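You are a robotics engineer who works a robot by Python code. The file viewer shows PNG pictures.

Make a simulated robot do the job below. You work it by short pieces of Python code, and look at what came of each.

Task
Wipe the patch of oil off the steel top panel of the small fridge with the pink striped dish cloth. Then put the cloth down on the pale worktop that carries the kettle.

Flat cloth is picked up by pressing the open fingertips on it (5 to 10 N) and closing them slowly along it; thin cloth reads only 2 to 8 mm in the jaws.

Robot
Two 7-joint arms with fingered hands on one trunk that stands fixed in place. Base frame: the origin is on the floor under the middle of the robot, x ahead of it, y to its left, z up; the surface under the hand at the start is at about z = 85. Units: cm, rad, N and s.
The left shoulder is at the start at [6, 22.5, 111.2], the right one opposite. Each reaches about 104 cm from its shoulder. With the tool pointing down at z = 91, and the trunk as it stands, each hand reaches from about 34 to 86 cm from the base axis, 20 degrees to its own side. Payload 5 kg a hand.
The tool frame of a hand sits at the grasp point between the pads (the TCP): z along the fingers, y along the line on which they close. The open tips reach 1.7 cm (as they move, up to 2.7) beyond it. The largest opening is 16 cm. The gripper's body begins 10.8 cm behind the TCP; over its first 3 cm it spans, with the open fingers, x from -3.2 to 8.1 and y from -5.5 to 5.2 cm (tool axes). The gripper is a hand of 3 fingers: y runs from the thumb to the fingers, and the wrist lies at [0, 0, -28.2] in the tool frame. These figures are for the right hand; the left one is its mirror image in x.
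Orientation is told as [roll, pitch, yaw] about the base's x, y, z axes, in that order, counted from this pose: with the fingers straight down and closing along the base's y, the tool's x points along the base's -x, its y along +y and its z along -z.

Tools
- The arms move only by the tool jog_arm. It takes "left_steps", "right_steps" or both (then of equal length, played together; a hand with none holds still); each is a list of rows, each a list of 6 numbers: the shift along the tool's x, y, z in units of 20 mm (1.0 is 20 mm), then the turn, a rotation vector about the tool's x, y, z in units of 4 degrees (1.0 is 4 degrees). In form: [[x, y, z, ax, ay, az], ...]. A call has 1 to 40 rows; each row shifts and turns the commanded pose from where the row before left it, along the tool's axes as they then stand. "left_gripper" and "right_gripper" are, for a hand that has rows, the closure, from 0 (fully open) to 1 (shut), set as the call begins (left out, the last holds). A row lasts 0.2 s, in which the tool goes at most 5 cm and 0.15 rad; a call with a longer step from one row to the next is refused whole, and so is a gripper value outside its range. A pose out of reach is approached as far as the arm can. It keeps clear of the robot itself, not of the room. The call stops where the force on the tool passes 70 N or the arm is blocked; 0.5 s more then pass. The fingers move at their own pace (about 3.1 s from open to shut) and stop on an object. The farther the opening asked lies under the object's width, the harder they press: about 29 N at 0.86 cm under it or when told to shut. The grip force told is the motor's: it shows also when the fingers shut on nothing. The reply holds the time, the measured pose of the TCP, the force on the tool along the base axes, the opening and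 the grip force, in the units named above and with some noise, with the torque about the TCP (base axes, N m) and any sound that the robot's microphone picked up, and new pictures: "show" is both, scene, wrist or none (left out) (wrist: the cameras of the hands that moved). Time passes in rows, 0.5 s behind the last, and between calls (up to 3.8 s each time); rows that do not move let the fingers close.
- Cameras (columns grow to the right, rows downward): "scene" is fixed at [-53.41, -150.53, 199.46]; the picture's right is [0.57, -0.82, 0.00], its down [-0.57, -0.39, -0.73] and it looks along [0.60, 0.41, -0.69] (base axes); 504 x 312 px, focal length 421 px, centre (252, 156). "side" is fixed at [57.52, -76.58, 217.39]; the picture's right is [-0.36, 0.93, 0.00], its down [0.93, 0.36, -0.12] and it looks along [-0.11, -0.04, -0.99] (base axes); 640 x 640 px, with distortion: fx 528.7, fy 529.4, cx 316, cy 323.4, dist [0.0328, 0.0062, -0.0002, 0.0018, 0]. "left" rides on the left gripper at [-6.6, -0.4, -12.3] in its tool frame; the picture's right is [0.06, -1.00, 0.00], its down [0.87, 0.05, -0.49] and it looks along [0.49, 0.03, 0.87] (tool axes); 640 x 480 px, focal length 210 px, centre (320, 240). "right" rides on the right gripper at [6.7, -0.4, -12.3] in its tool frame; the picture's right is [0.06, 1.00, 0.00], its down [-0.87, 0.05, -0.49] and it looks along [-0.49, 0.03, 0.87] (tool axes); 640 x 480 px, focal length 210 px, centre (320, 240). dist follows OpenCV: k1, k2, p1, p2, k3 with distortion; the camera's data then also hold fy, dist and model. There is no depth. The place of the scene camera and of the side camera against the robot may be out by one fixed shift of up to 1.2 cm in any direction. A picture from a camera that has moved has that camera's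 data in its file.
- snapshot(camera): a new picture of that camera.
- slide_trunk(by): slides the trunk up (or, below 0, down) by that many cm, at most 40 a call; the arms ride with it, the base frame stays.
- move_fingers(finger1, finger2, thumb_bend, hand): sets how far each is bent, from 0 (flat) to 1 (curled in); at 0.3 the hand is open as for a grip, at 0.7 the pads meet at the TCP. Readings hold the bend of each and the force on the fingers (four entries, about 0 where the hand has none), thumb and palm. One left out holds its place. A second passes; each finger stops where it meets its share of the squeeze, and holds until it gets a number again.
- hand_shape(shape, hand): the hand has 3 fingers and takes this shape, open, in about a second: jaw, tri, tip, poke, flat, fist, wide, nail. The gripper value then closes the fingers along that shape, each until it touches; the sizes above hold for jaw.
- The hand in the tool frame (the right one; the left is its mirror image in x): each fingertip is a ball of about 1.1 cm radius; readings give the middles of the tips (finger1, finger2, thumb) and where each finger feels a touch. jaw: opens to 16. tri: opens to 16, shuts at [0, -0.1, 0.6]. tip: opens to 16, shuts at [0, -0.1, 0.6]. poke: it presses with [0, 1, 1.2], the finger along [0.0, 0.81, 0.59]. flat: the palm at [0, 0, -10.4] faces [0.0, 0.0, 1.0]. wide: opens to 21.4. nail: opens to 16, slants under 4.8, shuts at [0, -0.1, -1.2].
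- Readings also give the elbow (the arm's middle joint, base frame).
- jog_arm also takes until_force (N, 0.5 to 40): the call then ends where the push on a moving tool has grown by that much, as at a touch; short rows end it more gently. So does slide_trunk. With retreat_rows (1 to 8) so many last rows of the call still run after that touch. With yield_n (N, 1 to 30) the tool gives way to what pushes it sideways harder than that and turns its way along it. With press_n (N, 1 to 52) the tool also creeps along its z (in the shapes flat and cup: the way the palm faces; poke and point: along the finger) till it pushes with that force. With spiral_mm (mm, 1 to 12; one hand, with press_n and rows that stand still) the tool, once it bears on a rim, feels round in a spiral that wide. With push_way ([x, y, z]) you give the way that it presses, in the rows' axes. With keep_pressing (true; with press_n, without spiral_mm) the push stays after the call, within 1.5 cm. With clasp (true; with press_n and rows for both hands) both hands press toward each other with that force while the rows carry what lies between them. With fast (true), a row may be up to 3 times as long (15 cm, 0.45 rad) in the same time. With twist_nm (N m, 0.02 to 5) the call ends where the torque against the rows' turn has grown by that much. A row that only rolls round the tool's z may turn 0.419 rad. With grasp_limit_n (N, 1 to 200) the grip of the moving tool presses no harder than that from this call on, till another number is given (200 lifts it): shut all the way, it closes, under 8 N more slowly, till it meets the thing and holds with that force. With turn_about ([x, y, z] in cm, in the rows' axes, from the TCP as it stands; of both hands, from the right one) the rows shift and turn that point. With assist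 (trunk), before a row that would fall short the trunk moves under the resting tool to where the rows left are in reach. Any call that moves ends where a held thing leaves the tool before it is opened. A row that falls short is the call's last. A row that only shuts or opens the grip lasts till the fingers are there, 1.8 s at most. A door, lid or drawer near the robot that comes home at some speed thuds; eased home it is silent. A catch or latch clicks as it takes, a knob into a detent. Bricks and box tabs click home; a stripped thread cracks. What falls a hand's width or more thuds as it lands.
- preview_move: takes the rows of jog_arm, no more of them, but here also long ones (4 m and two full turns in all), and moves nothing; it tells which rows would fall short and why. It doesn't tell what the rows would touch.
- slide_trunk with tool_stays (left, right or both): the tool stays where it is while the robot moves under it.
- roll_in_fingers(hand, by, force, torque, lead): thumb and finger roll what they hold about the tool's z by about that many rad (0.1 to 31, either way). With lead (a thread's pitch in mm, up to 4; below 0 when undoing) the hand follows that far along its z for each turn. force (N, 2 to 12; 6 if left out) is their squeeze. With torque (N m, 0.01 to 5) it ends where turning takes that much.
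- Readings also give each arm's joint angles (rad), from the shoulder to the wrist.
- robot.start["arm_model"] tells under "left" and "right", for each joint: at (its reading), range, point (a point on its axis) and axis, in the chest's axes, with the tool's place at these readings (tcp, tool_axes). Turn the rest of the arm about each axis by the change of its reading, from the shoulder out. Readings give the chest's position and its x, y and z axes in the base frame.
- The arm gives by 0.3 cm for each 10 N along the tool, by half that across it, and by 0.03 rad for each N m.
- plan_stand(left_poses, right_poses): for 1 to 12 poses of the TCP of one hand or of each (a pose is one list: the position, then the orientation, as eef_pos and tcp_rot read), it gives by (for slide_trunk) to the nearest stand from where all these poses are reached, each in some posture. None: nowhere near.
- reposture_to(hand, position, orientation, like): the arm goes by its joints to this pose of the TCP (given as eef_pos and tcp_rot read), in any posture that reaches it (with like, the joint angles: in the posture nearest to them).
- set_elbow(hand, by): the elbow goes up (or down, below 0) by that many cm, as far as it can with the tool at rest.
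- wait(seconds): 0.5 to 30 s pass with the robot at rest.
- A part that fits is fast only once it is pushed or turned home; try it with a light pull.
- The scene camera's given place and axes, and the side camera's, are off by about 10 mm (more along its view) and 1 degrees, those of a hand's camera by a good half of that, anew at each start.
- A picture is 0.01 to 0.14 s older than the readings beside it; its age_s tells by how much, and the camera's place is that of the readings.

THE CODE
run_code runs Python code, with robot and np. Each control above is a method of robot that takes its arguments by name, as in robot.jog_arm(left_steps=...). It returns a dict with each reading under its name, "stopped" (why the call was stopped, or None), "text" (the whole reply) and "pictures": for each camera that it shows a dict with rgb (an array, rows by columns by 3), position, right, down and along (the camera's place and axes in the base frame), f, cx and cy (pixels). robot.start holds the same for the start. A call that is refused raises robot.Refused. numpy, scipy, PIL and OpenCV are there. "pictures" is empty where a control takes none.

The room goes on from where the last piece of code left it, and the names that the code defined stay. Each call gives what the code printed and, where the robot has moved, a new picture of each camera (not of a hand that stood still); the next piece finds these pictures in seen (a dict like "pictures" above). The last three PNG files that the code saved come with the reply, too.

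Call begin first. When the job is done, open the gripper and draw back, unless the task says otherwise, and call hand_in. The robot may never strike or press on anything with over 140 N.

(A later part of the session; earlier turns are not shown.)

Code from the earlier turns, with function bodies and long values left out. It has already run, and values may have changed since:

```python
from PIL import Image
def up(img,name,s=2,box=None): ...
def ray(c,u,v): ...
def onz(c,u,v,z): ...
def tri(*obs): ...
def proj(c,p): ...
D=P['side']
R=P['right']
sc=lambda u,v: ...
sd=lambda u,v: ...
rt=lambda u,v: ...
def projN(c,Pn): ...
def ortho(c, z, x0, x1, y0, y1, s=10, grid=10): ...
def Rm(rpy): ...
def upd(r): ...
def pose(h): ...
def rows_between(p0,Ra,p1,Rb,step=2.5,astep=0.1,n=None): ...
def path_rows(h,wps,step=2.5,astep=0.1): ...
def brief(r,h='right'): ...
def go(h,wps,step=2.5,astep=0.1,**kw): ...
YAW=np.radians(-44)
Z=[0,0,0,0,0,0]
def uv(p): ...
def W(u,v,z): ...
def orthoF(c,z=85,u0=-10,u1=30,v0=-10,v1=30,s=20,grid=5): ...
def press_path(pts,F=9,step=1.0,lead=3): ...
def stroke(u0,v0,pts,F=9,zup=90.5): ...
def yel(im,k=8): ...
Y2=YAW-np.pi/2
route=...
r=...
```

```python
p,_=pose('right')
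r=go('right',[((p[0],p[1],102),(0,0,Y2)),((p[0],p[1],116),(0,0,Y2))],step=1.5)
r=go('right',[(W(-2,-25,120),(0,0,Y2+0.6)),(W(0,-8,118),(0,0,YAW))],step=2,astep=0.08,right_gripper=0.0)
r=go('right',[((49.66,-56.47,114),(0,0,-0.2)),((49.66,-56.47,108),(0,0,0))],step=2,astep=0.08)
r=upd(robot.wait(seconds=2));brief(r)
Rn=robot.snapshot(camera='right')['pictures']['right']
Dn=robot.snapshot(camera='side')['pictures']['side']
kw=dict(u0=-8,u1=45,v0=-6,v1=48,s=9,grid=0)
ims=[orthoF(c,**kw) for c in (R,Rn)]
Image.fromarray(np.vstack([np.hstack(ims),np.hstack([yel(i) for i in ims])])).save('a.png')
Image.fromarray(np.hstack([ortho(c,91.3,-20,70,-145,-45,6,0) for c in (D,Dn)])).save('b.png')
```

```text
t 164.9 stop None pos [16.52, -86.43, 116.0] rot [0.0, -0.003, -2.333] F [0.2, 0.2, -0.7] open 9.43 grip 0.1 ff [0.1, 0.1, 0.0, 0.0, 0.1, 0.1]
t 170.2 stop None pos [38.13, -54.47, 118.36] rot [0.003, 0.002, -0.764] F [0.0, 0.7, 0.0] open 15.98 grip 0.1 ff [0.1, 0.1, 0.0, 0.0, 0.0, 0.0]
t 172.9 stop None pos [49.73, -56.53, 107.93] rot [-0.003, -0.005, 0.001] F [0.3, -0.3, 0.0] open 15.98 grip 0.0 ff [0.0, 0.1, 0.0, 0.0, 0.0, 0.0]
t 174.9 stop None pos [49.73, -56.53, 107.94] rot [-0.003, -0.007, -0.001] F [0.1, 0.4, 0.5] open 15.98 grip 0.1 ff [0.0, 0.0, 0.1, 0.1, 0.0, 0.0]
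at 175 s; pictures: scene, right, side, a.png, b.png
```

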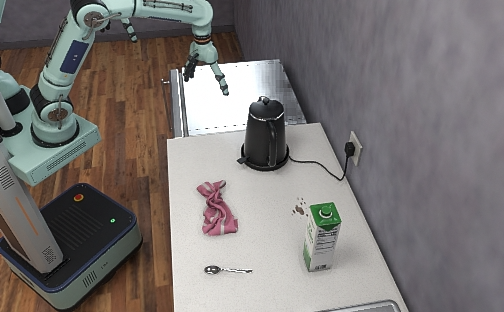

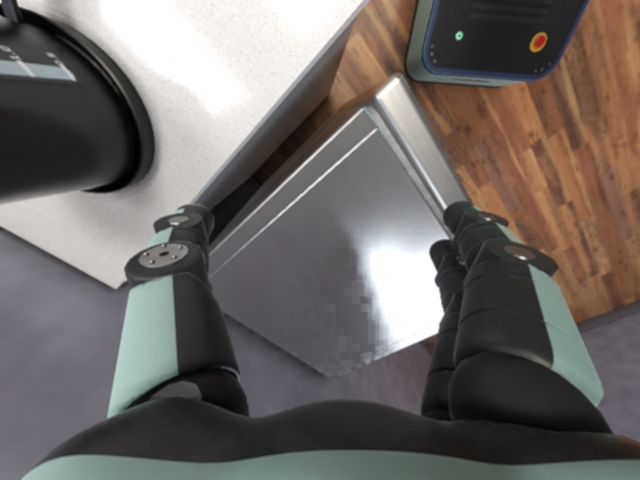

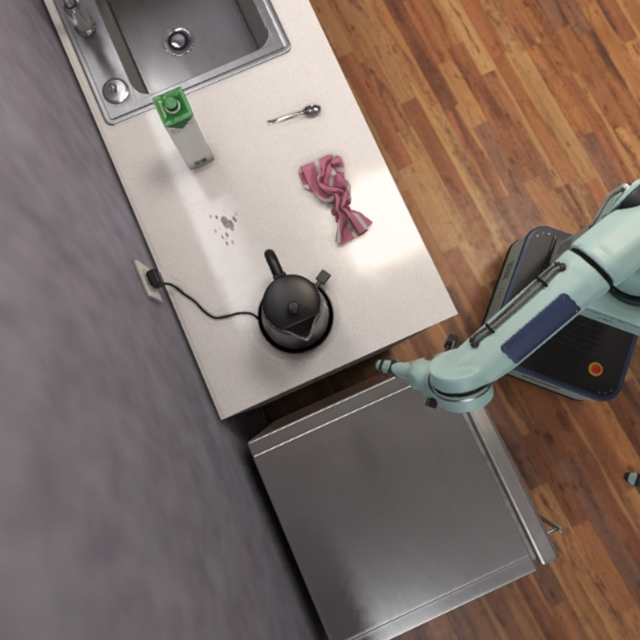

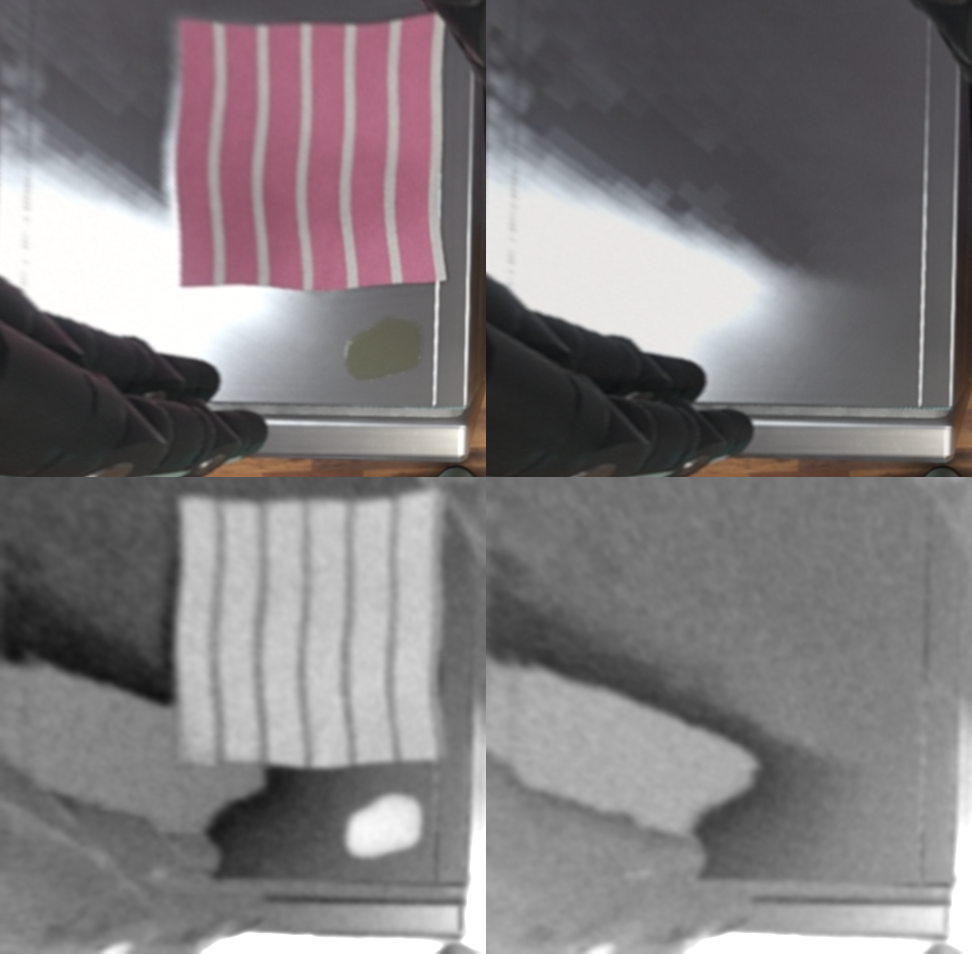

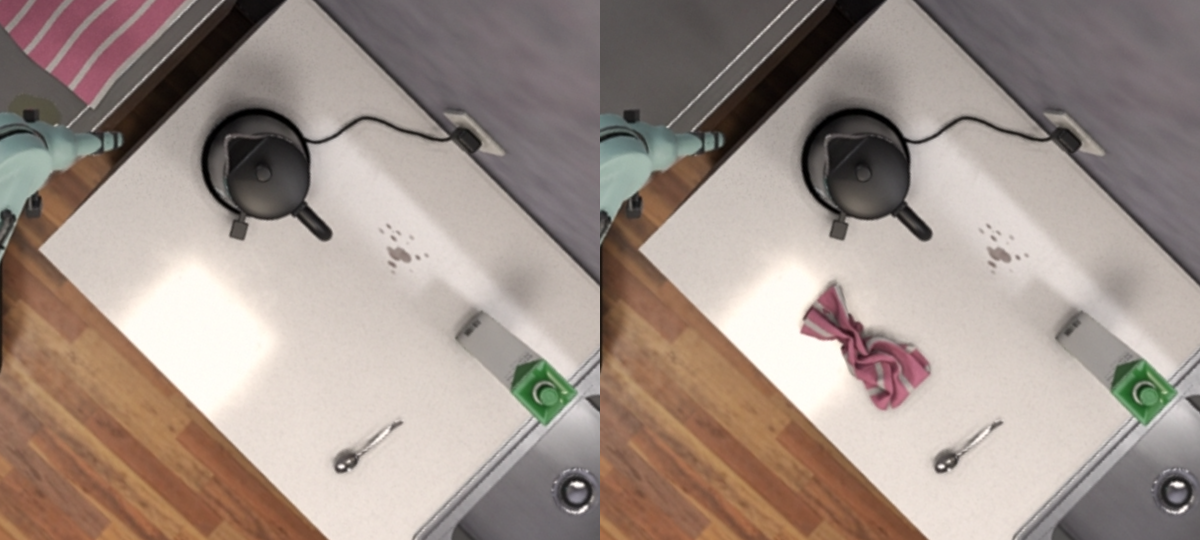

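Request:
hand_in()

```text
Handed in.
```

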